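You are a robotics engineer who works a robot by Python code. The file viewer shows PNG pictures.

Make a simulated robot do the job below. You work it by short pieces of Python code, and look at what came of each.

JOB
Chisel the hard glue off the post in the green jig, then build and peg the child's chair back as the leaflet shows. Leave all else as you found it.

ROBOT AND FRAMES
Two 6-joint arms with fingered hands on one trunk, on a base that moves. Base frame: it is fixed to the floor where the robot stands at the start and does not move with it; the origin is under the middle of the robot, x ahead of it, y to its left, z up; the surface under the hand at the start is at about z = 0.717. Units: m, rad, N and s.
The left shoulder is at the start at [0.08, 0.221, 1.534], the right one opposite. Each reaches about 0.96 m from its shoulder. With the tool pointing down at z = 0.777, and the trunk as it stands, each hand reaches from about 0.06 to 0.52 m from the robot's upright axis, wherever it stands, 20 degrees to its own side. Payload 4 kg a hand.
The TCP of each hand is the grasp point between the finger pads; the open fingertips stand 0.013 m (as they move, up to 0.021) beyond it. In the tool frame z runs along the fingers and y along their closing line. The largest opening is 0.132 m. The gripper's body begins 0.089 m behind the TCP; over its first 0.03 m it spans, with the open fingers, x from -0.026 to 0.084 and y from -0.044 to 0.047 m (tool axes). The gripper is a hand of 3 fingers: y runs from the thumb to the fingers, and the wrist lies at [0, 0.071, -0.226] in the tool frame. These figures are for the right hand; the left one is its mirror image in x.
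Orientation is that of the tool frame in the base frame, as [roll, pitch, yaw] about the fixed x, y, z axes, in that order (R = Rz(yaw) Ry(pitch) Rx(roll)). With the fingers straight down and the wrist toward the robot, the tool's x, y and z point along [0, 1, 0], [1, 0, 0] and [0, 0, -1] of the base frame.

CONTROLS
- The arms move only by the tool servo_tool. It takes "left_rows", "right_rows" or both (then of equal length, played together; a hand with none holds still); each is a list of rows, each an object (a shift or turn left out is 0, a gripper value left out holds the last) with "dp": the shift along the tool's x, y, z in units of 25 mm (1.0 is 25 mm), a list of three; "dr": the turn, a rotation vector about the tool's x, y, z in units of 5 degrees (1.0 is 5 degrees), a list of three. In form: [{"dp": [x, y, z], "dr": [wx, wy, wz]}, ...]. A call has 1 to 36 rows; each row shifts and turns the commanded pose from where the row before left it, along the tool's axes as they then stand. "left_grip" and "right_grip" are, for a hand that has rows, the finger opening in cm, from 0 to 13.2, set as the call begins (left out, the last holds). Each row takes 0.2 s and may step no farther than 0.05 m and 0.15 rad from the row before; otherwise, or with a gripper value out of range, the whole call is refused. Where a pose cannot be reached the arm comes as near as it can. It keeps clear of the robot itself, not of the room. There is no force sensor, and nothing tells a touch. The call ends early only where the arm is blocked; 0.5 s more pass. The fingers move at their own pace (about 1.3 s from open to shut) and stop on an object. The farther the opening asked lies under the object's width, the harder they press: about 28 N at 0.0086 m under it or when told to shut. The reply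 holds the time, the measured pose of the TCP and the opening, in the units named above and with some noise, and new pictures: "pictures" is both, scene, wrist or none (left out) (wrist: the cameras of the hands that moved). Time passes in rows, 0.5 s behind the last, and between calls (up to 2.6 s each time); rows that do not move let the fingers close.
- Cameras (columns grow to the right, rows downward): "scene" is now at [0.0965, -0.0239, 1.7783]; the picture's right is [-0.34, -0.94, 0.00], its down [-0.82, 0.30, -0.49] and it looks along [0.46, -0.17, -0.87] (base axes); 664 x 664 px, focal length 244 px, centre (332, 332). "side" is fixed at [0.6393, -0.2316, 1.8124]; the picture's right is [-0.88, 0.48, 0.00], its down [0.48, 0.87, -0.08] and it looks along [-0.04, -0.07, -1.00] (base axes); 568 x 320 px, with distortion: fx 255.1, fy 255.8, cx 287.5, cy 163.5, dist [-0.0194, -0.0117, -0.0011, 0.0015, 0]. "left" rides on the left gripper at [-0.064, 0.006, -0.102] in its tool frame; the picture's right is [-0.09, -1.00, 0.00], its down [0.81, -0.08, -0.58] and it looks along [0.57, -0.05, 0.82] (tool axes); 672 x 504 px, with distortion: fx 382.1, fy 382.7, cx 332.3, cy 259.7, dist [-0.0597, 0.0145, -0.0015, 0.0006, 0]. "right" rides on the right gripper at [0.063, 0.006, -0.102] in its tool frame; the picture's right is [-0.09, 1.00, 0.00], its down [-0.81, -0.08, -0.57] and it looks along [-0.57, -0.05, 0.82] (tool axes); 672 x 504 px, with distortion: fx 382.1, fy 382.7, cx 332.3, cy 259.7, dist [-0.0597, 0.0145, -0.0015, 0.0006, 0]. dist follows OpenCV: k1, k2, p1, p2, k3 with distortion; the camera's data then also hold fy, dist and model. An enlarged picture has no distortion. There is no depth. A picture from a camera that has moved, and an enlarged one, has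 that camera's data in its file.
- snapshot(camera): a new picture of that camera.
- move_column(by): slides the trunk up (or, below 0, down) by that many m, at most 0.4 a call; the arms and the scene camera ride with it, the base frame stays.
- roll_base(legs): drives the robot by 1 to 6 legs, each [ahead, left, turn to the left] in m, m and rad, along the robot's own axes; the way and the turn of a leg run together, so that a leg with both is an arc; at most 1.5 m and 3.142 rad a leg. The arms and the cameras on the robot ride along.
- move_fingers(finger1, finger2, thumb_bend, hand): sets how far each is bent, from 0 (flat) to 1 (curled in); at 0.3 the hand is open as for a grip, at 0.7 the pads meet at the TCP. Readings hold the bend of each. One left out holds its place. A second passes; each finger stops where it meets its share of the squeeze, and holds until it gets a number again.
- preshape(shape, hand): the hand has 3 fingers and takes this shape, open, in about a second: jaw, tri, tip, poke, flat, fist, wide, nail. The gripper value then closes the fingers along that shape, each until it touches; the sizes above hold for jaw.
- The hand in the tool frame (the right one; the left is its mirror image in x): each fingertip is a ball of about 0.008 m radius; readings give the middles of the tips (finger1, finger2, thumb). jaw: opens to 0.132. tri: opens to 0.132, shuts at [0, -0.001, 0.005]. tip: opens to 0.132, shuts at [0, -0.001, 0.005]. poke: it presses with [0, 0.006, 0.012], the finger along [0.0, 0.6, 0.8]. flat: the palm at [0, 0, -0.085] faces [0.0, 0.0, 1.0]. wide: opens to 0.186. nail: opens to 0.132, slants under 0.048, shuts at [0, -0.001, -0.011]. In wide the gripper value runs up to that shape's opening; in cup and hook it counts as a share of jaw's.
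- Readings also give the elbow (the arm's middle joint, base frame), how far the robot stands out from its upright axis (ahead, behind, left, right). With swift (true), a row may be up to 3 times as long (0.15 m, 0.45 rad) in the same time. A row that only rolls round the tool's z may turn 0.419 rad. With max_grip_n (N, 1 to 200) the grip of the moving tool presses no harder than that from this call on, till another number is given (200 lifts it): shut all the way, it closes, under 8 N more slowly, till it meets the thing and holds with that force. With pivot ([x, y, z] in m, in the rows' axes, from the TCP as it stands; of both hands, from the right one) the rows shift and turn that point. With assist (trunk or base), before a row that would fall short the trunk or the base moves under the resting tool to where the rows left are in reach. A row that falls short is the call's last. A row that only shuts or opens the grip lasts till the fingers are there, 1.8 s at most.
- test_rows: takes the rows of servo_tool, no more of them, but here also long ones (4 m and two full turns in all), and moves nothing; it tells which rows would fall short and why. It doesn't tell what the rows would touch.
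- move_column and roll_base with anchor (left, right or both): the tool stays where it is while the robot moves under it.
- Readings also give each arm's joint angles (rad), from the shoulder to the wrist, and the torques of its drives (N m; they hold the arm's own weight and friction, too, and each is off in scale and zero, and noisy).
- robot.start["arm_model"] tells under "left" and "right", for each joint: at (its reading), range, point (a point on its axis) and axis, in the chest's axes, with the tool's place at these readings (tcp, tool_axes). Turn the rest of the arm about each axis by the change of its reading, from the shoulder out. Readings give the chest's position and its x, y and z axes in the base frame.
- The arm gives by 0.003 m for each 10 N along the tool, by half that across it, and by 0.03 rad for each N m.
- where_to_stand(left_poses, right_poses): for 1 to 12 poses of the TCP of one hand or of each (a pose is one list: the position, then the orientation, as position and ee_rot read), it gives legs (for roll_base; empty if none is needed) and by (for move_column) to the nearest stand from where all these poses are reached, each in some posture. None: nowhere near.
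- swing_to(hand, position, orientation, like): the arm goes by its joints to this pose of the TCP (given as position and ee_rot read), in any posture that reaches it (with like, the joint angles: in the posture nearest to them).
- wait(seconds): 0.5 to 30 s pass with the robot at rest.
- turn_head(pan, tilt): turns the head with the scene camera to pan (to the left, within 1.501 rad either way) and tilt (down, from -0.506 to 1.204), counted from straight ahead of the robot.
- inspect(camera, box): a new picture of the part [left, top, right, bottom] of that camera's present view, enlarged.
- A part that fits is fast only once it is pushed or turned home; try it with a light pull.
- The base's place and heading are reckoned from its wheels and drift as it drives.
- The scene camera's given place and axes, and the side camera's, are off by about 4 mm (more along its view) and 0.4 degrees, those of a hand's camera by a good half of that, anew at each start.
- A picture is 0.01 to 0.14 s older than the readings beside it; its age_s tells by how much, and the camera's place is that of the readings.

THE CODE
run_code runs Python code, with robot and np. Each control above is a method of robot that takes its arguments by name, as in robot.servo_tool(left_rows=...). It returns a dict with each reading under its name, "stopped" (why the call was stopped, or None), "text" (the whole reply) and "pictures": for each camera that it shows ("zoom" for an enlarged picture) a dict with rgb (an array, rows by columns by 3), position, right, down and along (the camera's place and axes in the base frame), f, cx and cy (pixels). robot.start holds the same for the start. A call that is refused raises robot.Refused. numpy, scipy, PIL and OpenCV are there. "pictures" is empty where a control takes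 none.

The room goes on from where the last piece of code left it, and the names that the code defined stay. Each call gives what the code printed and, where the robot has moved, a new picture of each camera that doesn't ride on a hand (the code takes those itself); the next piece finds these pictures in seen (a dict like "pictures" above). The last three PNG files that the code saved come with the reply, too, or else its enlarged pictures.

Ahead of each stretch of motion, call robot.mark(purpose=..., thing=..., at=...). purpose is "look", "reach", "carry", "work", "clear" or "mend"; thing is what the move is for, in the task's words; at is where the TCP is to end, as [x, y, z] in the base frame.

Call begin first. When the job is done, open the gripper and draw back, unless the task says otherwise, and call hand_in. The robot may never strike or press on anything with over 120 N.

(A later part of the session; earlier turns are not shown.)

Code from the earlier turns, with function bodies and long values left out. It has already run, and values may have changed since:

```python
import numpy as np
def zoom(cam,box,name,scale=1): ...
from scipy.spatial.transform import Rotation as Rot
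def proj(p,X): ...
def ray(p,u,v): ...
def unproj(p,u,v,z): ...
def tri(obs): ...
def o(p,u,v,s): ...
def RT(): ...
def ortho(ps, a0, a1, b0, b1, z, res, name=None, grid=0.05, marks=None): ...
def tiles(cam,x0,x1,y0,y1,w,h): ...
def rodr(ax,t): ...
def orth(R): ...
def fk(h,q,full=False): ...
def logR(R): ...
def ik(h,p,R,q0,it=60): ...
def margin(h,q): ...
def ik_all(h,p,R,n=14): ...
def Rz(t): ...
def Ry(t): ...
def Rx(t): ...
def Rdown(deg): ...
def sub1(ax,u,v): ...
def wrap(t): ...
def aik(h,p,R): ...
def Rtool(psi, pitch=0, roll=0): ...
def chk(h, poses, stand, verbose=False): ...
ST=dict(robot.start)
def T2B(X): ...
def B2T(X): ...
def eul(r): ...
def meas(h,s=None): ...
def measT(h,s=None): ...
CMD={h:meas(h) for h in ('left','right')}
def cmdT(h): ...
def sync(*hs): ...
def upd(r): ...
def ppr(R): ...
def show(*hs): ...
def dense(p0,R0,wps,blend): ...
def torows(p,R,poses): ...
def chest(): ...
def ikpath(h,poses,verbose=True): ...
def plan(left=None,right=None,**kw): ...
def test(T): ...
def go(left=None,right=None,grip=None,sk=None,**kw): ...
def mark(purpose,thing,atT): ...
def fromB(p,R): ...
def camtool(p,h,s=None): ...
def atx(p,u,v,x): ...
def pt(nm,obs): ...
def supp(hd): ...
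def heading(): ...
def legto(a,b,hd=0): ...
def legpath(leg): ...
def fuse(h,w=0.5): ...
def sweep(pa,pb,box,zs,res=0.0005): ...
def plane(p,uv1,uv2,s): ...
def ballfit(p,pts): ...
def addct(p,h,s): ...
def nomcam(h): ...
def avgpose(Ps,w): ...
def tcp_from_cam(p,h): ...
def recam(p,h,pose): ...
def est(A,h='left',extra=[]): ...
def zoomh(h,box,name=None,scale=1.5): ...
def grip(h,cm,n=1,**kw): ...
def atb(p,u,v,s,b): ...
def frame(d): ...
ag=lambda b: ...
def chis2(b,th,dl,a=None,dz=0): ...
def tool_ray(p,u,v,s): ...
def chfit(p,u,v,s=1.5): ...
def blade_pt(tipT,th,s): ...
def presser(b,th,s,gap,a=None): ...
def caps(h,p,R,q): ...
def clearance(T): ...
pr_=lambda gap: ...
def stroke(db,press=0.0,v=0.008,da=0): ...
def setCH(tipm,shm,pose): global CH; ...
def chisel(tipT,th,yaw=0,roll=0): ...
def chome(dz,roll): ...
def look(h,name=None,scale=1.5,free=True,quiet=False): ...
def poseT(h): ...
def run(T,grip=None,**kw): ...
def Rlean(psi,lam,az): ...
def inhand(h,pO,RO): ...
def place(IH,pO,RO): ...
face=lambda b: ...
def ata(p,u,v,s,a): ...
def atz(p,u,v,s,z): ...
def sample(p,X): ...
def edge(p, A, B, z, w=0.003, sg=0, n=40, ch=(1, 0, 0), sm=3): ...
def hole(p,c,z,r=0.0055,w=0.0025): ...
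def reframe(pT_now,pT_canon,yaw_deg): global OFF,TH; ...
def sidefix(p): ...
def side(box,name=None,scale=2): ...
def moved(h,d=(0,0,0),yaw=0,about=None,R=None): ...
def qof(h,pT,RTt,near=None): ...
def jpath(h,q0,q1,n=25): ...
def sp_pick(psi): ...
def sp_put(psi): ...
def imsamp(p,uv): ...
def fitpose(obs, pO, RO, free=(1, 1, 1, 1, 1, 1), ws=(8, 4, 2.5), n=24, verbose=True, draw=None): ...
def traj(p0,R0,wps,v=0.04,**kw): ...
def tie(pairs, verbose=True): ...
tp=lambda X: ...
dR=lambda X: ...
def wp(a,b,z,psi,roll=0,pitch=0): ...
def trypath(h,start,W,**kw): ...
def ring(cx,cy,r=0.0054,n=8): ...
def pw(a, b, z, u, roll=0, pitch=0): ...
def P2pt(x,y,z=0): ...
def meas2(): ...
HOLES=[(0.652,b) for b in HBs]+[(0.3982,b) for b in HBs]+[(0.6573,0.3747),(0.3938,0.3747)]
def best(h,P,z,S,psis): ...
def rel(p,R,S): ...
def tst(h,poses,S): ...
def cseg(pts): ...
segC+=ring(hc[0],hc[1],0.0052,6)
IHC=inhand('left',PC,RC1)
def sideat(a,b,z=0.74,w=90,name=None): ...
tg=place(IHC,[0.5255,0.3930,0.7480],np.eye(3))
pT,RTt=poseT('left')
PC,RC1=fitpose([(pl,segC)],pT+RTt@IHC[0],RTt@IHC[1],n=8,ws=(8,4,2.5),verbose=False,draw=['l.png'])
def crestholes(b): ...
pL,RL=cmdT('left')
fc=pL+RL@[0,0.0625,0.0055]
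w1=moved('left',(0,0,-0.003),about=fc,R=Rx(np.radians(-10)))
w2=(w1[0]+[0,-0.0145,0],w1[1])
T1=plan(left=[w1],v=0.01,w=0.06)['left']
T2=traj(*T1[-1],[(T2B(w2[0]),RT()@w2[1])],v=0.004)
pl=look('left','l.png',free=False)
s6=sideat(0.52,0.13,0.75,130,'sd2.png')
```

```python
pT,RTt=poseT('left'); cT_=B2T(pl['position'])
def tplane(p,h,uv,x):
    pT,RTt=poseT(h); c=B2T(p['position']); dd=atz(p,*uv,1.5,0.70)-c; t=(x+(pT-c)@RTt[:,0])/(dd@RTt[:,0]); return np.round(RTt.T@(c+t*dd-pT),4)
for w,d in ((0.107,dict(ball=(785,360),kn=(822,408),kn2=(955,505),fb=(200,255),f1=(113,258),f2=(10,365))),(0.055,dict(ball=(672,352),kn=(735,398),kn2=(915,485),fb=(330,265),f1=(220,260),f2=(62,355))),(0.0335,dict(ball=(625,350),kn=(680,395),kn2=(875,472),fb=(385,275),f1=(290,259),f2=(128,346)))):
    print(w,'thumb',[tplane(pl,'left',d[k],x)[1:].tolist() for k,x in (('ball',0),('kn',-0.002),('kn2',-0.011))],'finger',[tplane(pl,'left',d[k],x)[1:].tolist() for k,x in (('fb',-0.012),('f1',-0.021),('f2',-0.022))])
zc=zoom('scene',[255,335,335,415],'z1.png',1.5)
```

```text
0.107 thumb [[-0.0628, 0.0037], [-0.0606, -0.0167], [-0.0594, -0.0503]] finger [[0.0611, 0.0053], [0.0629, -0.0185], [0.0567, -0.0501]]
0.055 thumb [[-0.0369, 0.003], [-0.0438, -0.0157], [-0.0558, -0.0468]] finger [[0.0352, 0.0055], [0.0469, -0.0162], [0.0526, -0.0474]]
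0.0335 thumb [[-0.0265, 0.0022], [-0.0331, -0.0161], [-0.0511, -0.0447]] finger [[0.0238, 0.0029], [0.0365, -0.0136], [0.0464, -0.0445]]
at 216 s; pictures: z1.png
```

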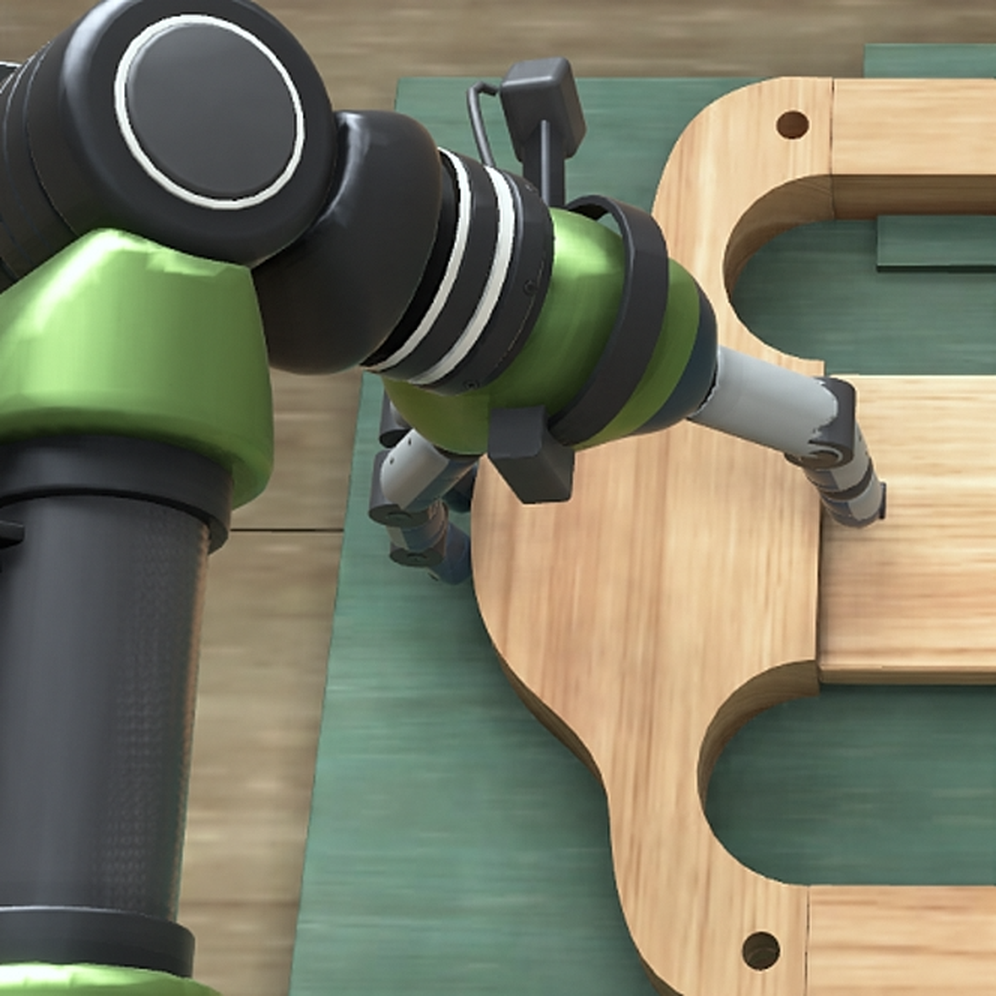

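```python
S5=(0.071,0.05,-20); leg=legto(*S5); print(leg,legpath(leg))
cT=B2T(ST['chest position']); db=S5[1]-cT[1]
pL,RL=cmdT('left')
PEGS={(i,j):np.array([0.3635+0.0453*i,(-0.529,-0.571)[j]]) for i in range(5) for j in range(2)}
mark('clear','crest',[0.48,0.72,0.88])
r=upd(robot.preshape(shape='tri',hand='right')); print(ST['right_fingertips'],ST['right_width'])
T=plan(left=[(pL+[0,0.012,0.01],RL),(pL+[0,0.03,0.06],RL),([0.48,0.72,0.88],Rtool(120))],right=[([*(PEGS[4,0]-[0,db]),0.80],Rtool(90))],blend=0.015); test(T)
run(T,grip={'right':2.0}); print(ST['right_fingertips'],ST['right_width'],ST['right_bend'])
mark('reach','peg',[*PEGS[4,0],0.746])
r=upd(robot.roll_base(legs=[leg])); print(r['text'][:60]); sync(); show()
pr=look('right','r.png')
```

```text
[0.09437699209301681, -0.25896797914165126, -0.00484702855062169] [0.36, 0.36, 0.361, 0.361, 0.361, 0.361, 0.361, 0.361, 0.361, 0.361, 0.361]
[[0.0122, 0.0733, 0.0052], [-0.0109, 0.0735, 0.0054], [-0.0002, -0.0739, 0.0047]] 0.1316
   left 11 rows; margins [ 0.64  0.95  0.46  1.98 -0.15  1.34] elbow min 1.86 jump 0.11 end [ 1.23 -0.01  2.06  0.81 -2.16  1.64]
   right 11 rows; margins [1.3  1.56 1.05 2.25 0.44 0.82] elbow min 1.16 jump 0.06 end [ 0.18  0.48  1.16 -0.62 -1.29 -2.03]
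  test: left hand would fall short: row 7, 8, 9, 10 (row 7: joint 5 at its end (1 is at the shoulder); short by 0.03 m and 0.052 rad; the last pose is in reach with the trunk moved by 0.1 m; with assist the robot looks for a place from which the rows are in reach)
left fingertips at the last pose, as now bent (base frame): [[0.734, 0.529, 0.873], [0.71, 0.527, 0.873], [0.734, 0.406, 0.875]]
right fingertips at the last pose, as now bent (base frame): [[0.404, -0.377, 0.795], [0.426, -0.387, 0.795], [0.355, -0.516, 0.796]]
Traceback (most recent call last):
  File "code153", line 8, in <module>
    run(T,grip={'right':2.0}); print(ST['right_fingertips'],ST['right_width'],ST['right_bend'])
    ~~~^^^^^^^^^^^^^^^^^^^^^^
  File "code71", line 9, in run
    if not tx.startswith('every row is in reach'): raise Exception('not run: '+tx[:500])
                                                   ^^^^^^^^^^^^^^^^^^^^^^^^^^^^^^^^^^^^^
Exception: not run: left hand would fall short: row 7, 8, 9, 10 (row 7: joint 5 at its end (1 is at the shoulder); short by 0.03 m and 0.052 rad; the last pose is in reach with the trunk moved by 0.1 m; with assist the robot looks for a place from which the rows are in reach)
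left fingertips at the last pose, as now bent (base frame): [[0.734, 0.529, 0.873], [0.71, 0.527, 0.873], [0.734, 0.406, 0.875]]
right fingertips at the last pose, as now bent (base frame): [[0.404, -0.377, 0.795], [0.426, -0.387, 0.795], [0.3
at 217 s; pictures: scene, side
```

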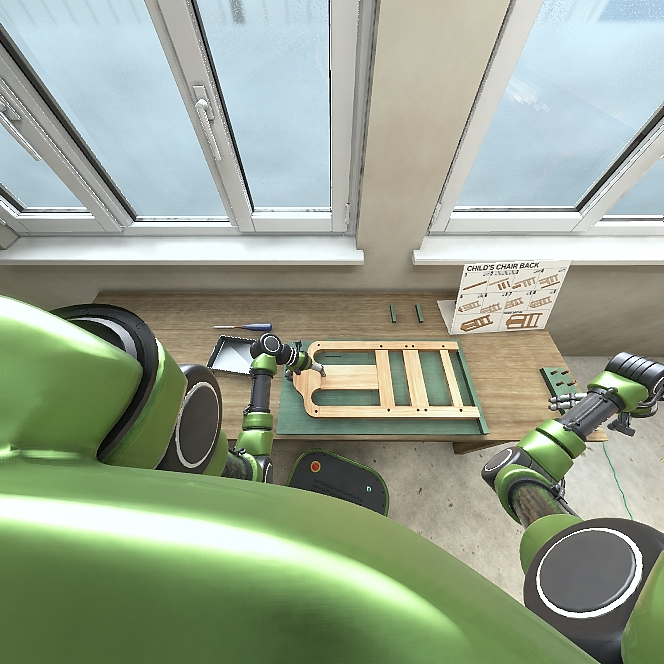

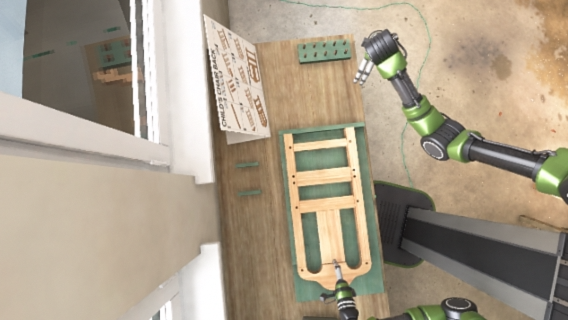

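```python
T=plan(left=[(pL+[0,0.012,0.01],RL),(pL+[0.005,0.03,0.05],RL),([0.60,0.62,0.83],Rtool(125)),([0.60,0.78,0.85],Rtool(160))],right=[([*(PEGS[4,0]-[0,db]),0.80],Rtool(90))],blend=0.015,v=0.045); test(T)
mark('clear','crest',[0.60,0.78,0.85])
run(T,grip={'right':2.0}); print(ST['right_fingertips'],ST['right_width'],ST['right_bend'])
mark('reach','peg',[*PEGS[4,0],0.746])
r=upd(robot.roll_base(legs=[leg])); print(r['text'][:60]); sync(); show()
pr=look('right','r.png')
```

```text
left 13 rows; margins [0.77 0.95 0.61 1.98 0.2  0.86] elbow min 1.76 jump 0.09 end [ 1.1   0.17  1.76  0.61 -1.56  2.15]
   right 13 rows; margins [1.29 1.56 1.05 2.25 0.44 0.82] elbow min 1.16 jump 0.05 end [ 0.18  0.48  1.16 -0.62 -1.29 -2.03]
  test: every row is in reach
left fingertips at the last pose, as now bent (base frame): [[0.827, 0.524, 0.843], [0.81, 0.507, 0.843], [0.906, 0.43, 0.846]]
right fingertips at the last pose, as now bent (base frame): [[0.404, -0.377, 0.795], [0.426, -0.387, 0.795], [0.355, -0.517, 0.795]]
[[0.0121, 0.0179, 0.0049], [-0.0118, 0.0177, 0.0049], [0.0002, -0.0187, 0.0043]] 0.0214 [0.64, 0.64, 0.63]
t: 223.3
left_position: [0.7502, 0.212, 0.8493]
left_ee_rot:
left T [0.6055 0.4964 0.8493] [159.61   0.06  -0.03] w 0.1081 dev mm [0. 0. 0.] deg [0. 0. 0.] q [ 1.11  0.17  1.76  0.61 -1.57  2.14]
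right T [ 0.5415 -0.5421  0.7998] [89.82 -0.11 -0.15] w 0.0214 dev mm [0. 0. 0.] deg [0. 0. 0.] q [ 0.19  0.46  1.19 -0.61 -1.3  -2.04]
 t 223.3 chestT [0.0756 0.0419 1.3567] hd -20.09
  right at [ 0.5415 -0.5417  0.8001] [89.84 -0.12 -0.13] dev mm [-0.   0.4  0.3] deg [-0.02 -0.    0.03] tq [ 0.61 16.94  8.57 -0.3   0.31  0.  ] w 0.0214
at 223 s; pictures: scene, side, r.png
```

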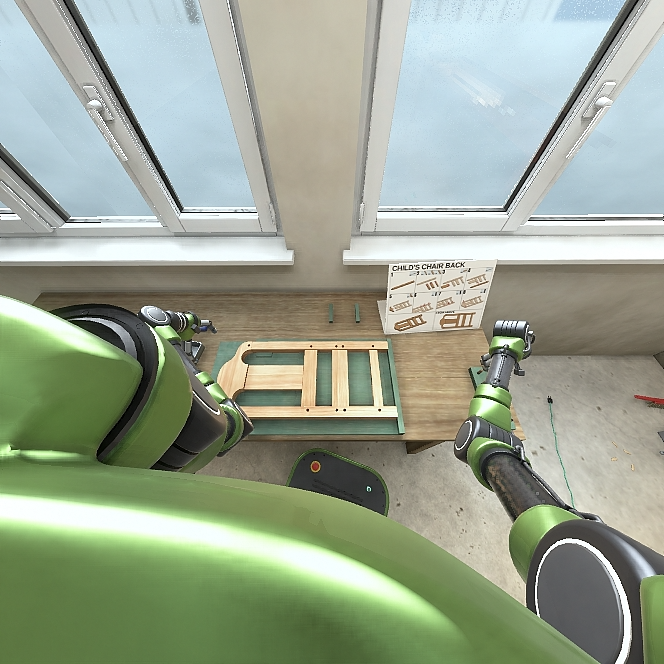

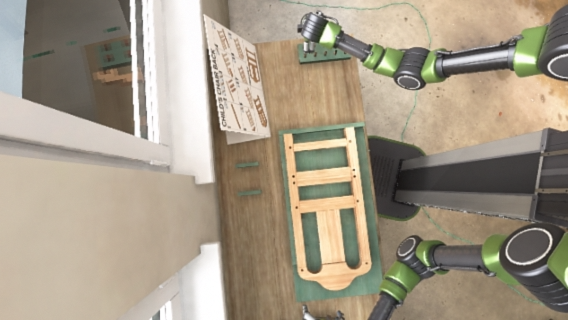

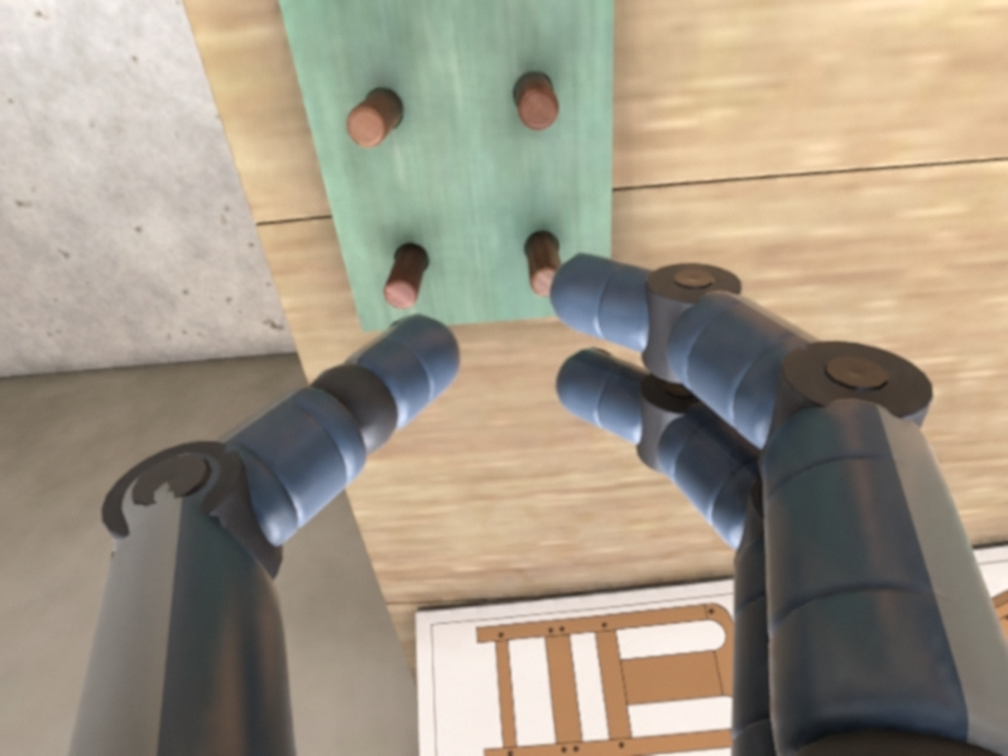

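```python
zp=zoomh('right',[215,30,395,215],'z1.png')
for nm,hc,tc in (((3,0),(535,92),(539,108)),((3,1),(383,107),(366,126)),((4,0),(542,248),(545,282)),((4,1),(411,260),(400,293))):
    H=atz(pr,*hc,1.5,0.7255); Tp=atz(pr,*tc,1.5,0.751); print(nm,'hole',H,hole(zp,H,0.7255,r=0.0057,w=0.002),'top',Tp,'canon',PEGS[nm])
zc=zoom('scene',[225,330,410,440],'z2.png',1.5)
now=[hole(zc,(a+0.0,b-0.012),0.7485,w=0.005)[0] for a,b in HOLES[:8]]
now=[hole(zc,c,0.7485)[0] for c in now]; print(np.round(now,4)); tie(list(zip(now,HOLES[:8])))
zl=zoom('scene',[385,280,495,338],'z3.png',2)
```

```text
(3, 0) hole [ 0.5016 -0.5292  0.7255] (array([ 0.5024, -0.5295]), 0.00587, 26) top [ 0.5017 -0.5297  0.751 ] canon [ 0.4994 -0.529 ]
(3, 1) hole [ 0.5011 -0.5721  0.7255] (array([ 0.5017, -0.572 ]), 0.00582, 29) top [ 0.5015 -0.5721  0.751 ] canon [ 0.4994 -0.571 ]
(4, 0) hole [ 0.5472 -0.5298  0.7255] (array([ 0.5472, -0.5299]), 0.00581, 33) top [ 0.5473 -0.5306  0.751 ] canon [ 0.5447 -0.529 ]
(4, 1) hole [ 0.5471 -0.5724  0.7255] (array([ 0.547 , -0.5722]), 0.00578, 34) top [ 0.5466 -0.5723  0.751 ] canon [ 0.5447 -0.571 ]
[[ 0.6504  0.1106]
 [ 0.6495  0.0099]
 [ 0.6556 -0.0176]
 [ 0.6495 -0.1377]
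 [ 0.4006  0.1103]
 [ 0.3952  0.0154]
 [ 0.3954 -0.0176]
 [ 0.402  -0.1316]]
shift mm [-0.3 -9.3] yaw -0.37 res [[-2.0, -1.4], [-2.3, -0.5], [4.0, -0.9], [-1.3, 0.5], [2.0, -3.4], [-2.8, 3.3], [-2.4, -2.5], [5.0, 4.9]]
at 223 s; pictures: z1.png, z2.png, z3.png
```

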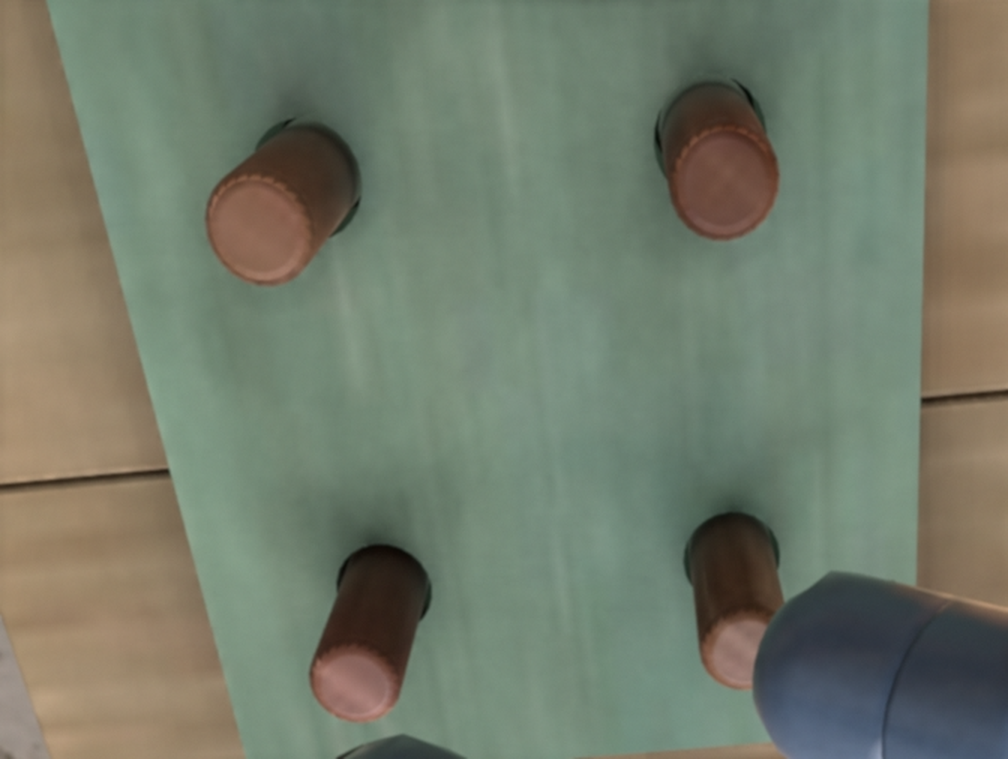

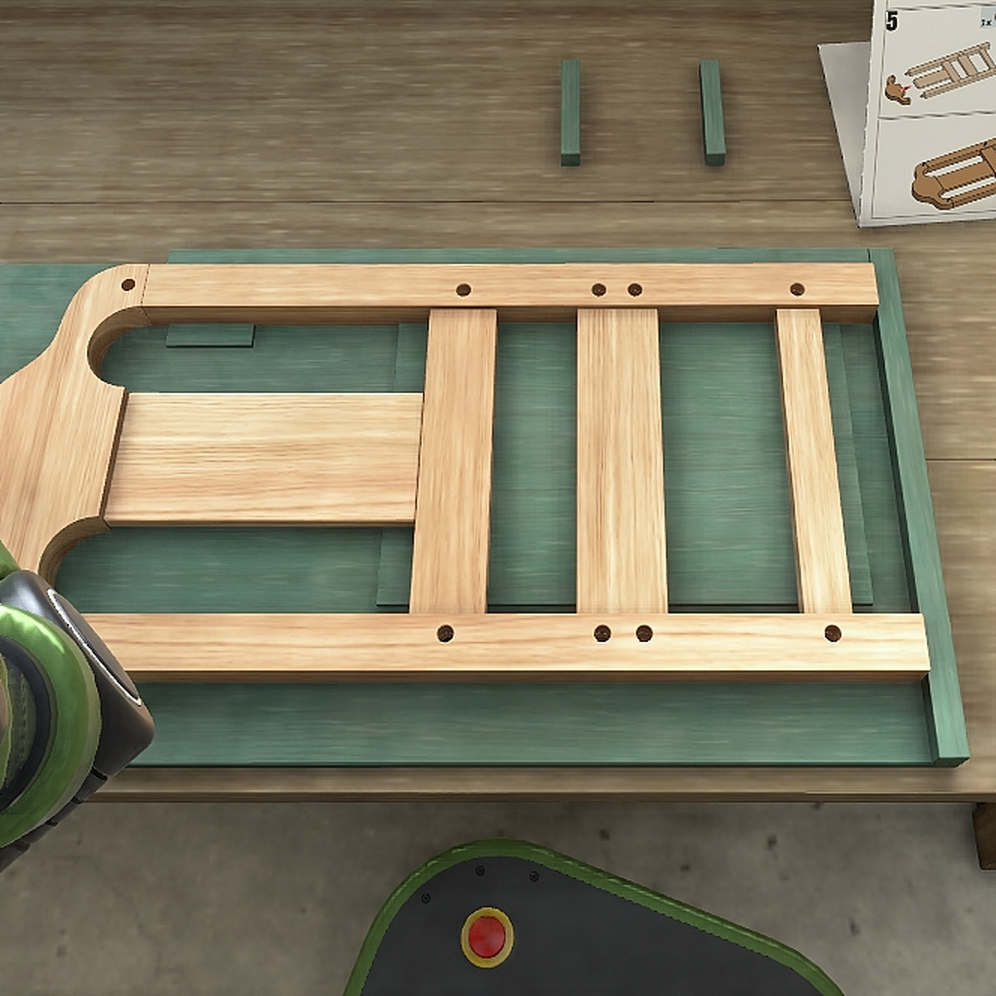

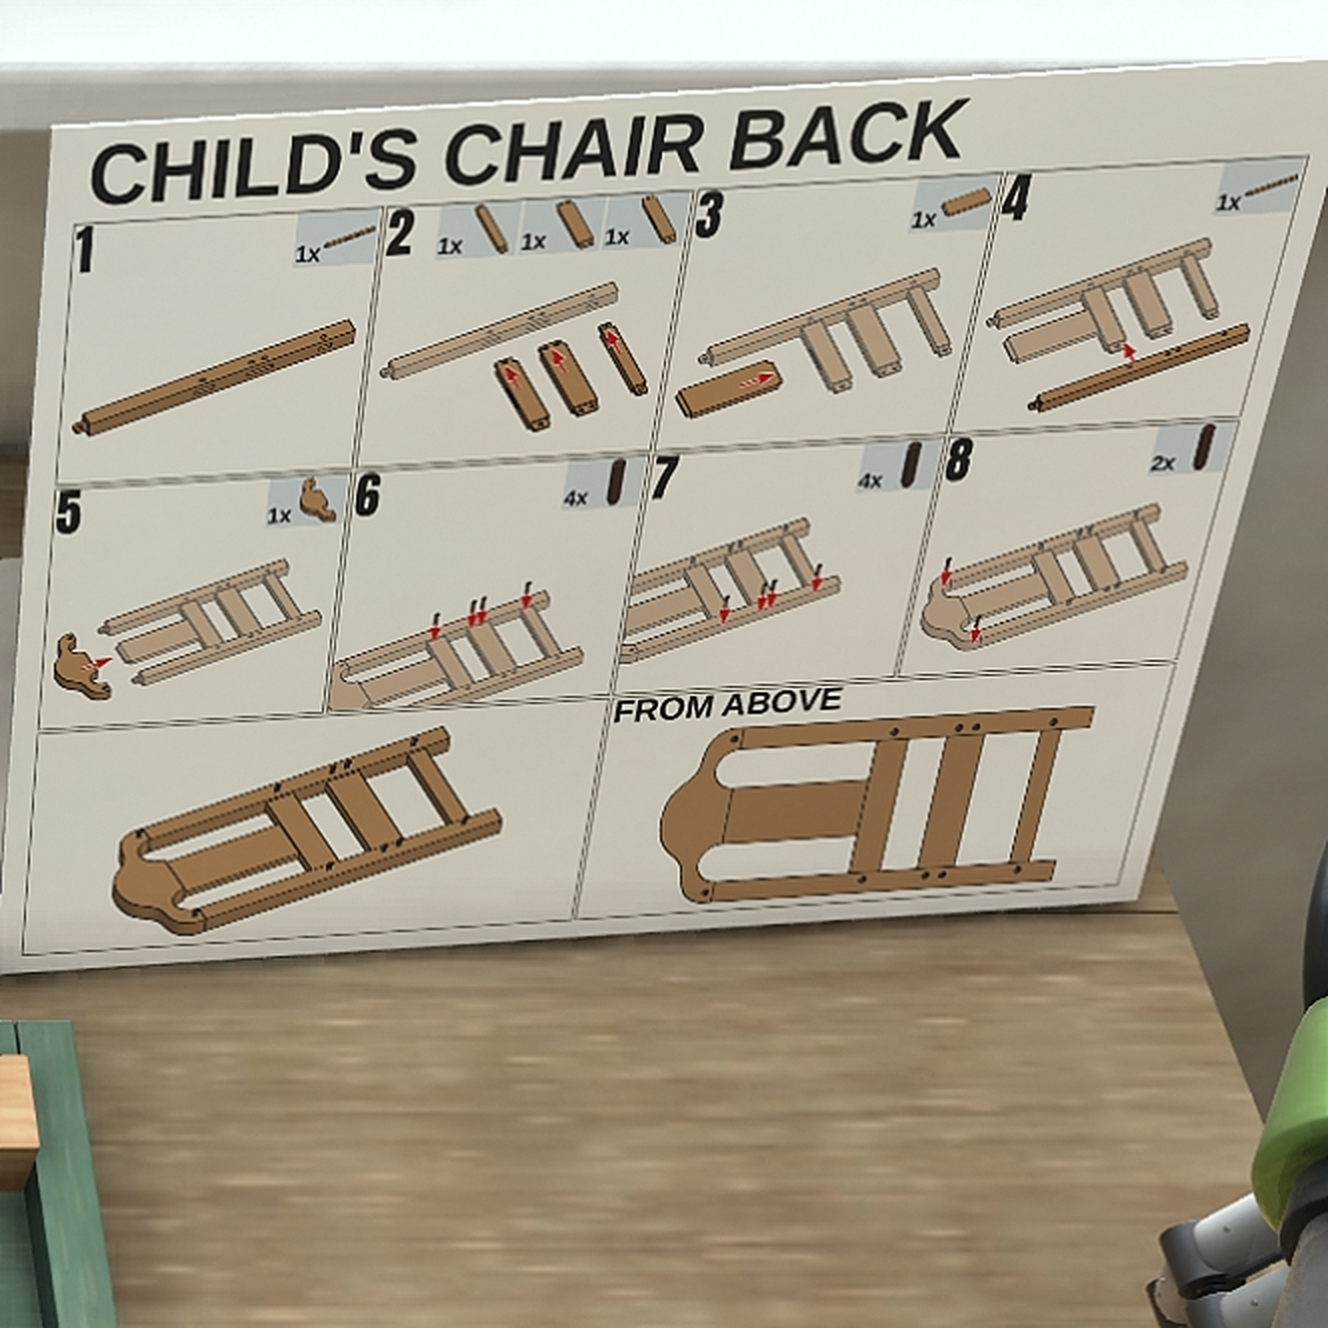

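```python
px=[(463,289),(599,289),(635,289),(797,289),(445,633),(602,633),(644,633),(833,633)]
now=[hole(zc,atz(zc,u,v,1.5,0.7485),0.7485)[0] for u,v in px]; print(np.round(now,4)); tie(list(zip(now,HOLES[:8])))
zl=zoom('scene',[390,312,435,334],'z3.png',2)
s7=sideat(0.45,-0.55,0.74,110,'sd.png')
for i in range(4):
    print(i,[hole(s7,PEGS[i,j],0.751,r=0.0047,w=0.002)[:2] for j in (0,1)])
```

```text
[[ 0.6543  0.1176]
 [ 0.6547  0.0167]
 [ 0.6547 -0.0103]
 [ 0.6548 -0.1314]
 [ 0.4018  0.1175]
 [ 0.4019  0.0165]
 [ 0.4019 -0.0104]
 [ 0.402  -0.1316]]
shift mm [ 3.2 -4. ] yaw 0.05 res [[-0.7, -0.7], [-0.5, -0.1], [-0.5, 0.1], [-0.4, 0.5], [0.5, -0.6], [0.5, -0.0], [0.5, 0.2], [0.5, 0.5]]
0 [(array([ 0.3643, -0.5289]), 0.00509), (array([ 0.3614, -0.5704]), 0.00361)]
1 [(array([ 0.4091, -0.528 ]), 0.00523), (array([ 0.4083, -0.5715]), 0.00416)]
2 [(array([ 0.453, -0.529]), 0.00398), (array([ 0.4541, -0.5696]), 0.00618)]
3 [(array([ 0.499 , -0.5279]), 0.00524), (array([ 0.4997, -0.5717]), 0.00478)]
at 223 s; pictures: z3.png, sd.png
```

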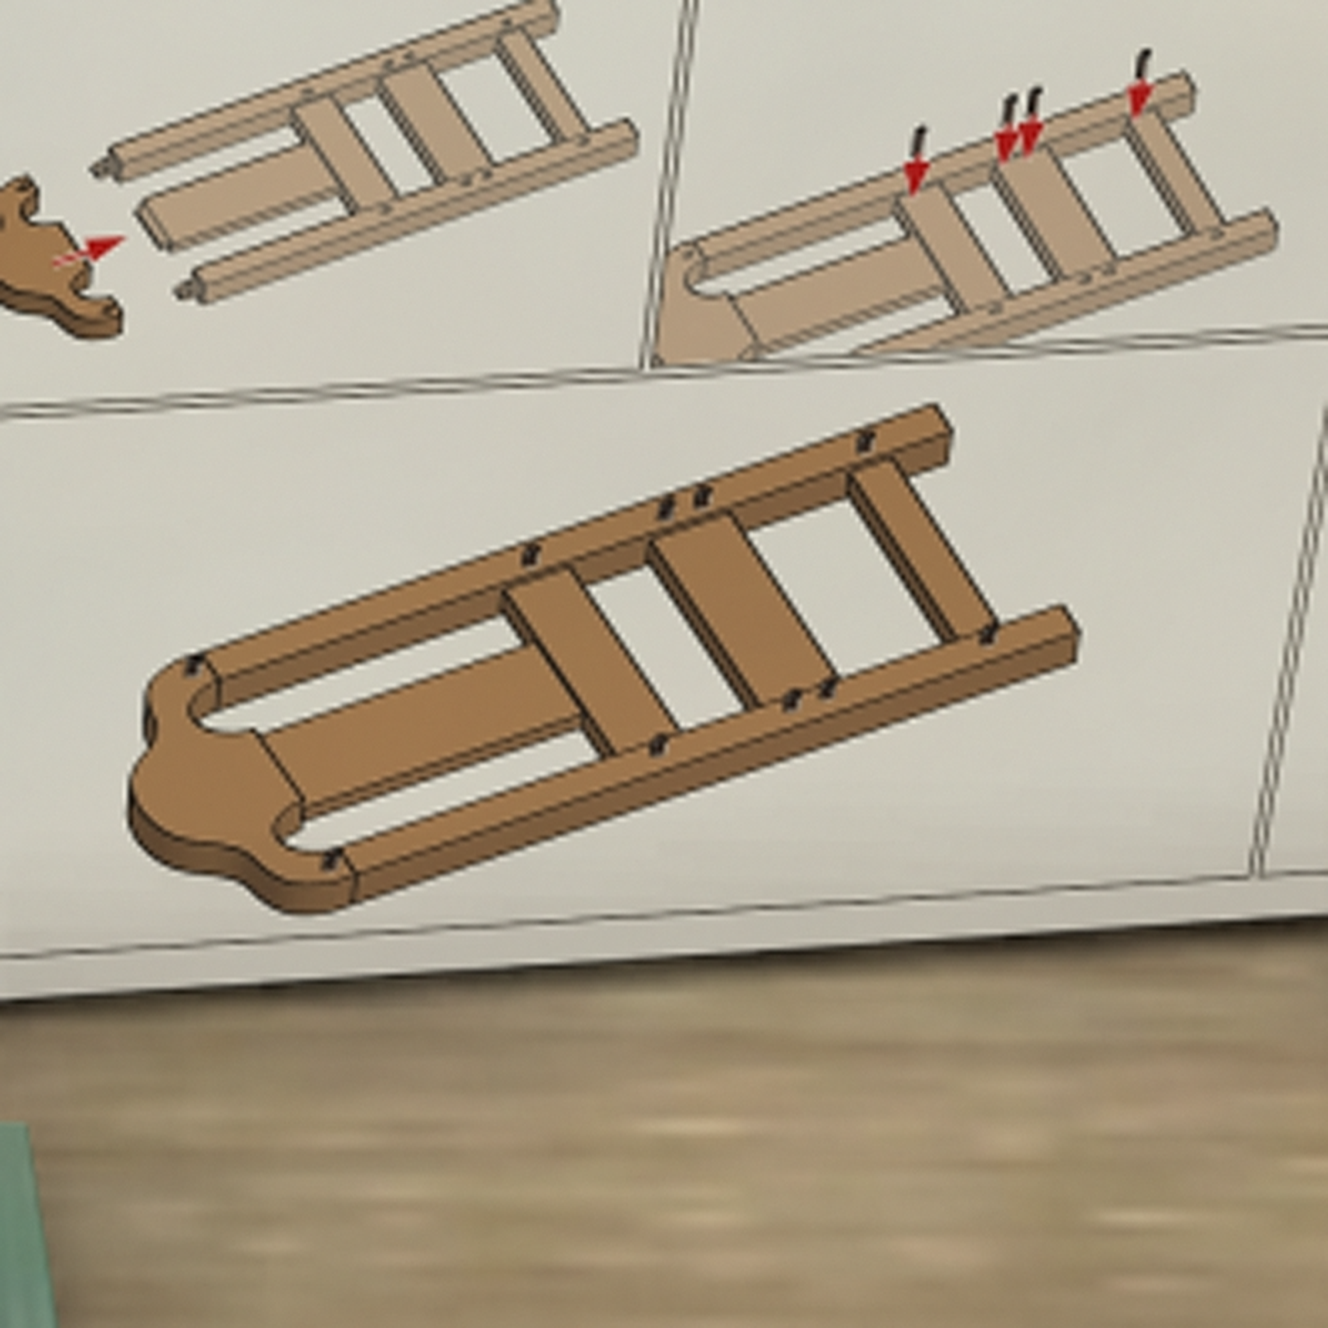

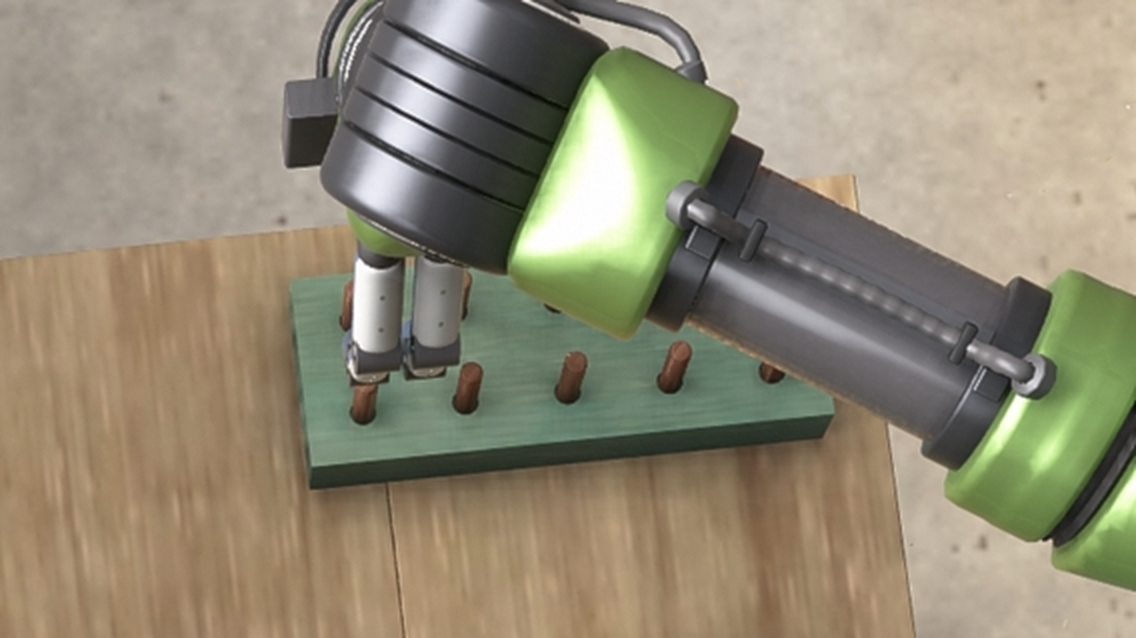

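```python
reframe([0.5224,-0.2003,0],[0.52,-0.20,0],0)
for i in range(5): PEGS[i,0]=np.array([0.3637+0.04525*i,-0.5295]); PEGS[i,1]=np.array([0.3634+0.04525*i,-0.5719])
R90=Rtool(90); GY=0.004; ZG=0.7485
def pegpose(k,z,R=R90,d=(0,0)): return np.array([*(PEGS[k]+d),z])-R@[0,GY,0],R
mark('reach','peg',pegpose((4,1),ZG)[0])
go(right=[pegpose((4,1),0.78),pegpose((4,1),ZG)],grip={'right':1.7},v=0.018,blend=0.012)
pr=look('right','r.png'); zp=zoomh('right',[250,130,430,300],'z1.png')
print(ST['right_fingertips'])
print(hole(zp,PEGS[4,1],0.751,r=0.0045,w=0.002))
```

```text
right at [ 0.5448 -0.5746  0.7503] [89.84 -0.12  0.  ] dev mm [0.4 1.3 1.8] deg [-0.   -0.12 -0.16] tq [ 0.87 18.52  8.57 -0.47  0.4   0.05] w 0.0162
[[0.0113, 0.0162, 0.005], [-0.0112, 0.0162, 0.0047], [0.0005, -0.0168, 0.0045]]
(array([ 0.5448, -0.5718]), 0.00493, 45)
at 225 s; pictures: scene, side, r.png, z1.png
```

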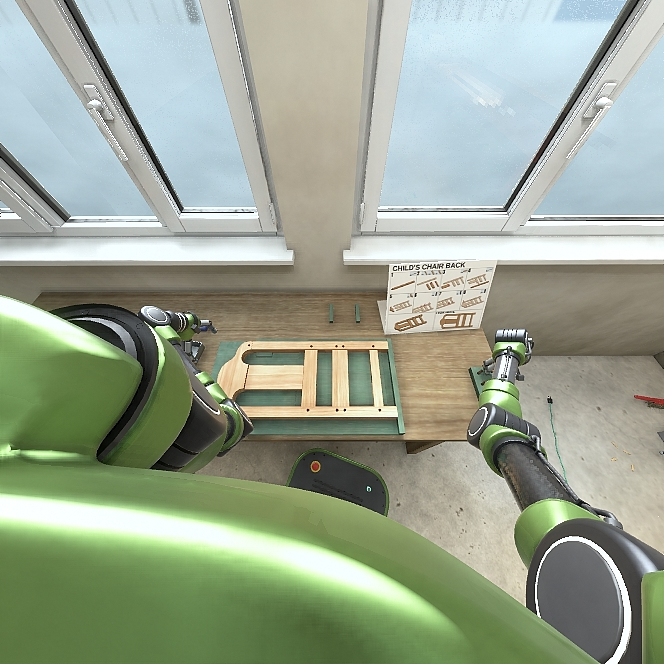

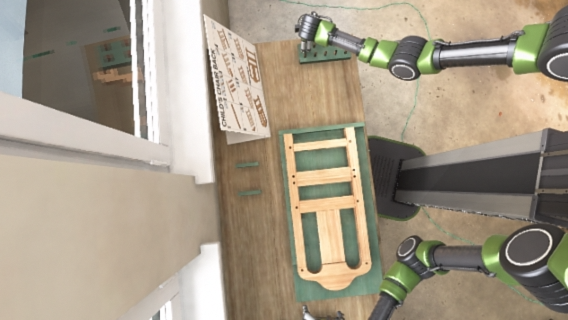

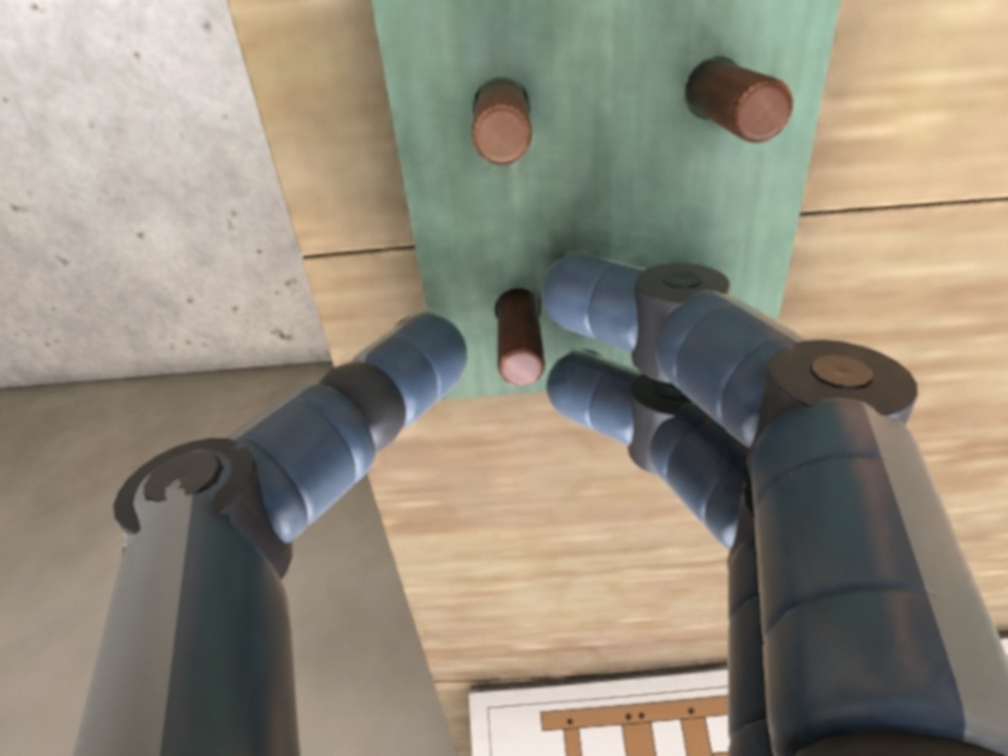

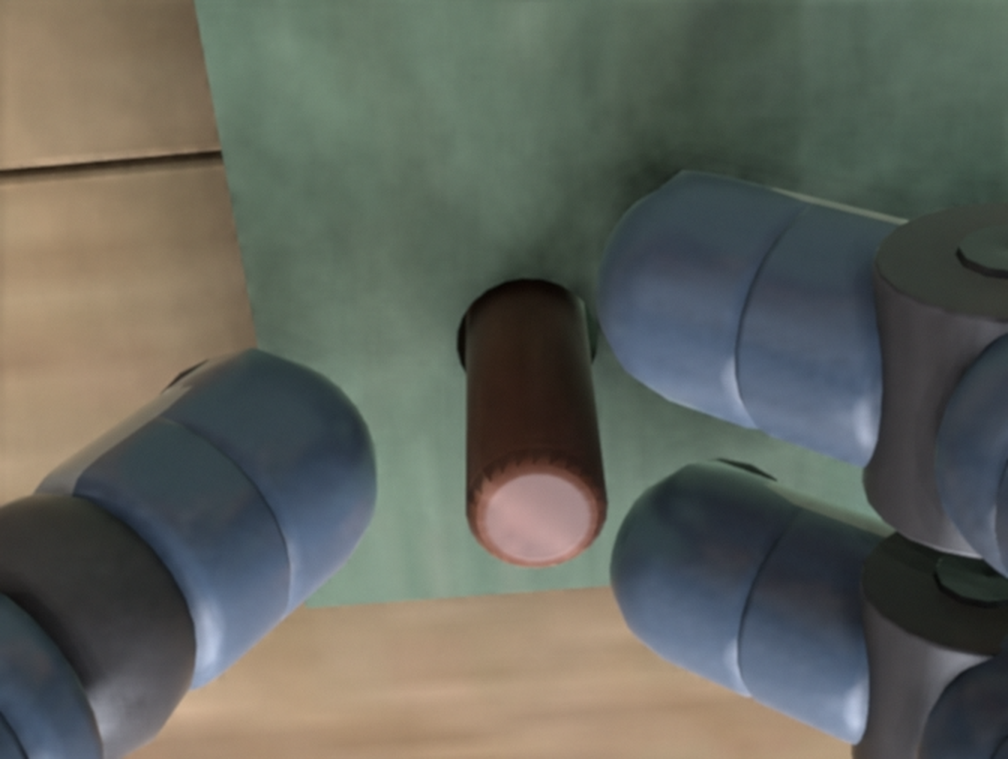

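```python
go(right=[moved('right',(0,-0.001,-0.002))])
grip('right',0.05,n=2,max_grip_n=8)
pr=look('right','r.png'); zp=zoomh('right',[250,130,430,300],'z1.png')
print(ST['right_fingertips'],ST['right_bend'])
print(hole(zp,PEGS[4,1],0.751,r=0.0045,w=0.002))
```

```text
right at [ 0.5436 -0.5756  0.7468] [89.83 -0.07 -0.03] dev mm [-1.1  0.2 -1.2] deg [ 0.03  0.03 -0.03] tq [ 0.35 19.1   7.83 -0.35  0.32  0.06] w 0.0
[[0.0116, 0.0021, 0.0039], [-0.0119, 0.0053, 0.0039], [0.0002, -0.0044, 0.0022]] [0.72, 0.71, 0.74]
(array([ 0.5431, -0.5742]), 0.00531, 44)
at 227 s; pictures: scene, side, r.png, z1.png
```

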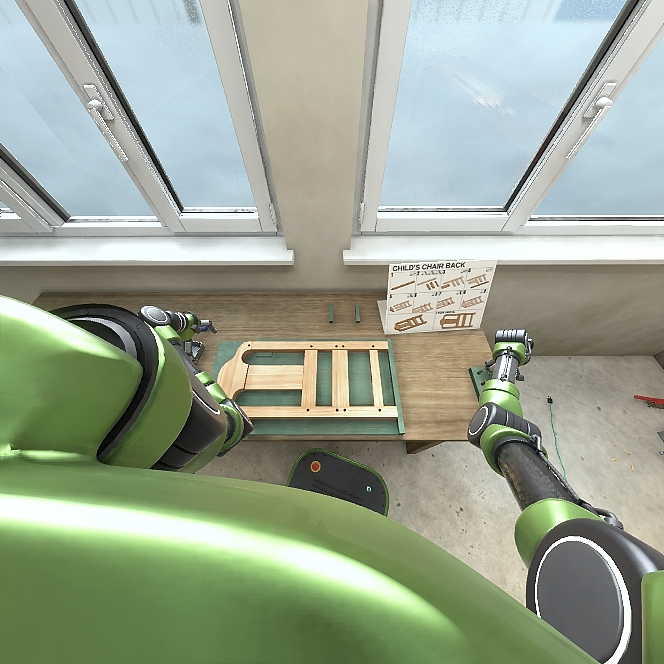

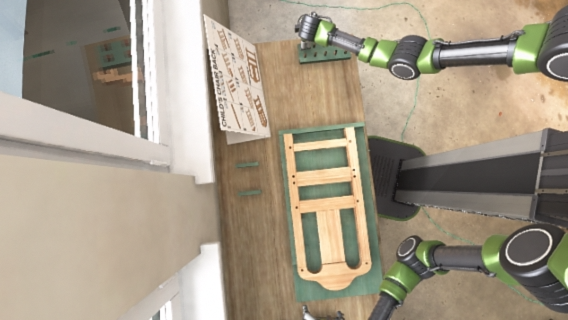

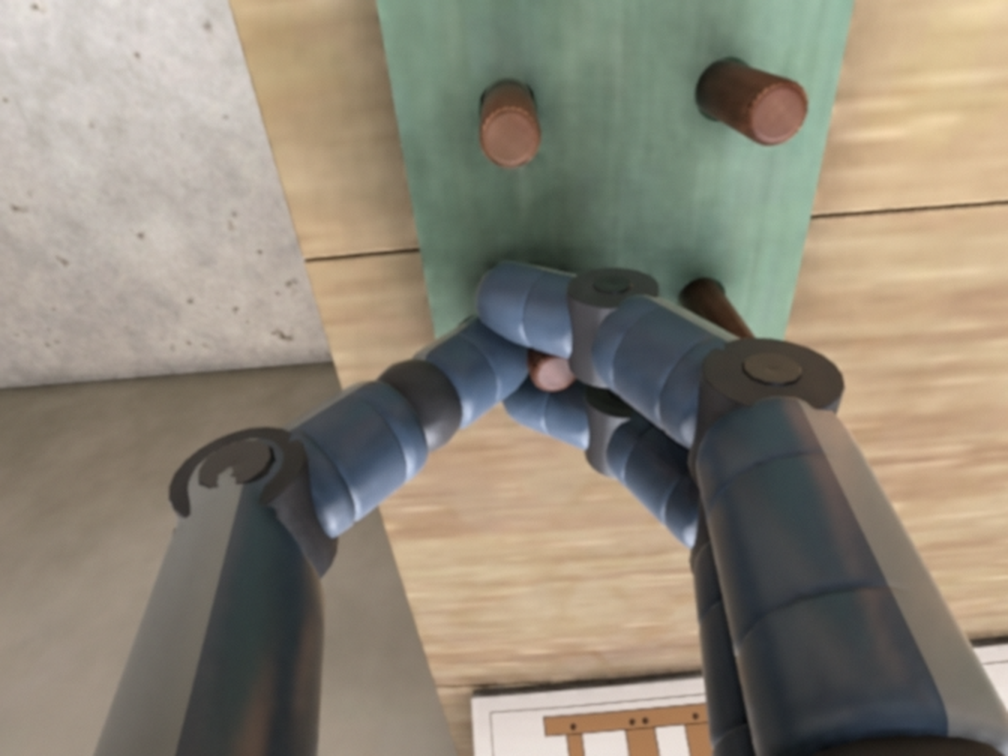

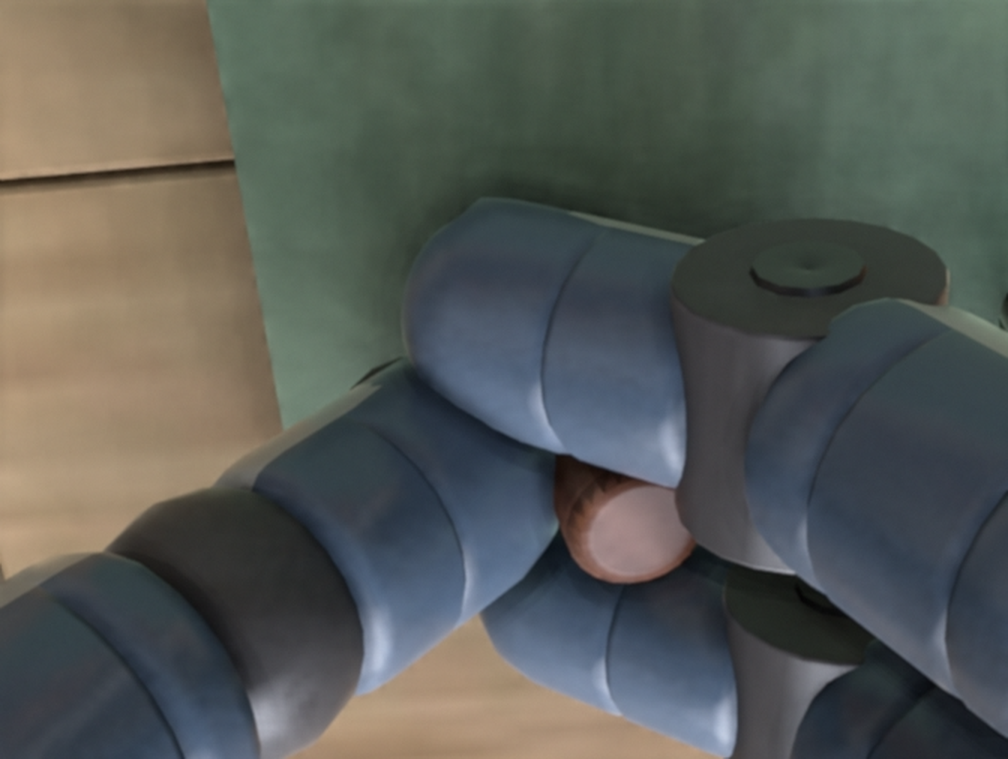

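```python
X=atz(zp,632,530,1.5,0.7505); pT,RTt=poseT('right'); print(X,RTt.T@(X-pT))
print('neighbour',hole(pr,PEGS[3,1],0.751,r=0.0047,w=0.002),hole(pr,PEGS[3,0],0.751,r=0.0047,w=0.002))
sideat(0.545,-0.56,0.745,60,'sd.png')
zc=zoom('scene',[470,350,540,410],'z2.png',1.5)
z3=zoomh('right',[300,170,420,260],'z1.png')
```

```text
[ 0.546  -0.5661  0.7505] [-0.002   0.0096 -0.0033]
neighbour (array([ 0.5004, -0.574 ]), 0.00526, 40) (array([ 0.499 , -0.5304]), 0.00549, 46)
at 227 s; pictures: sd.png, z2.png, z1.png
```

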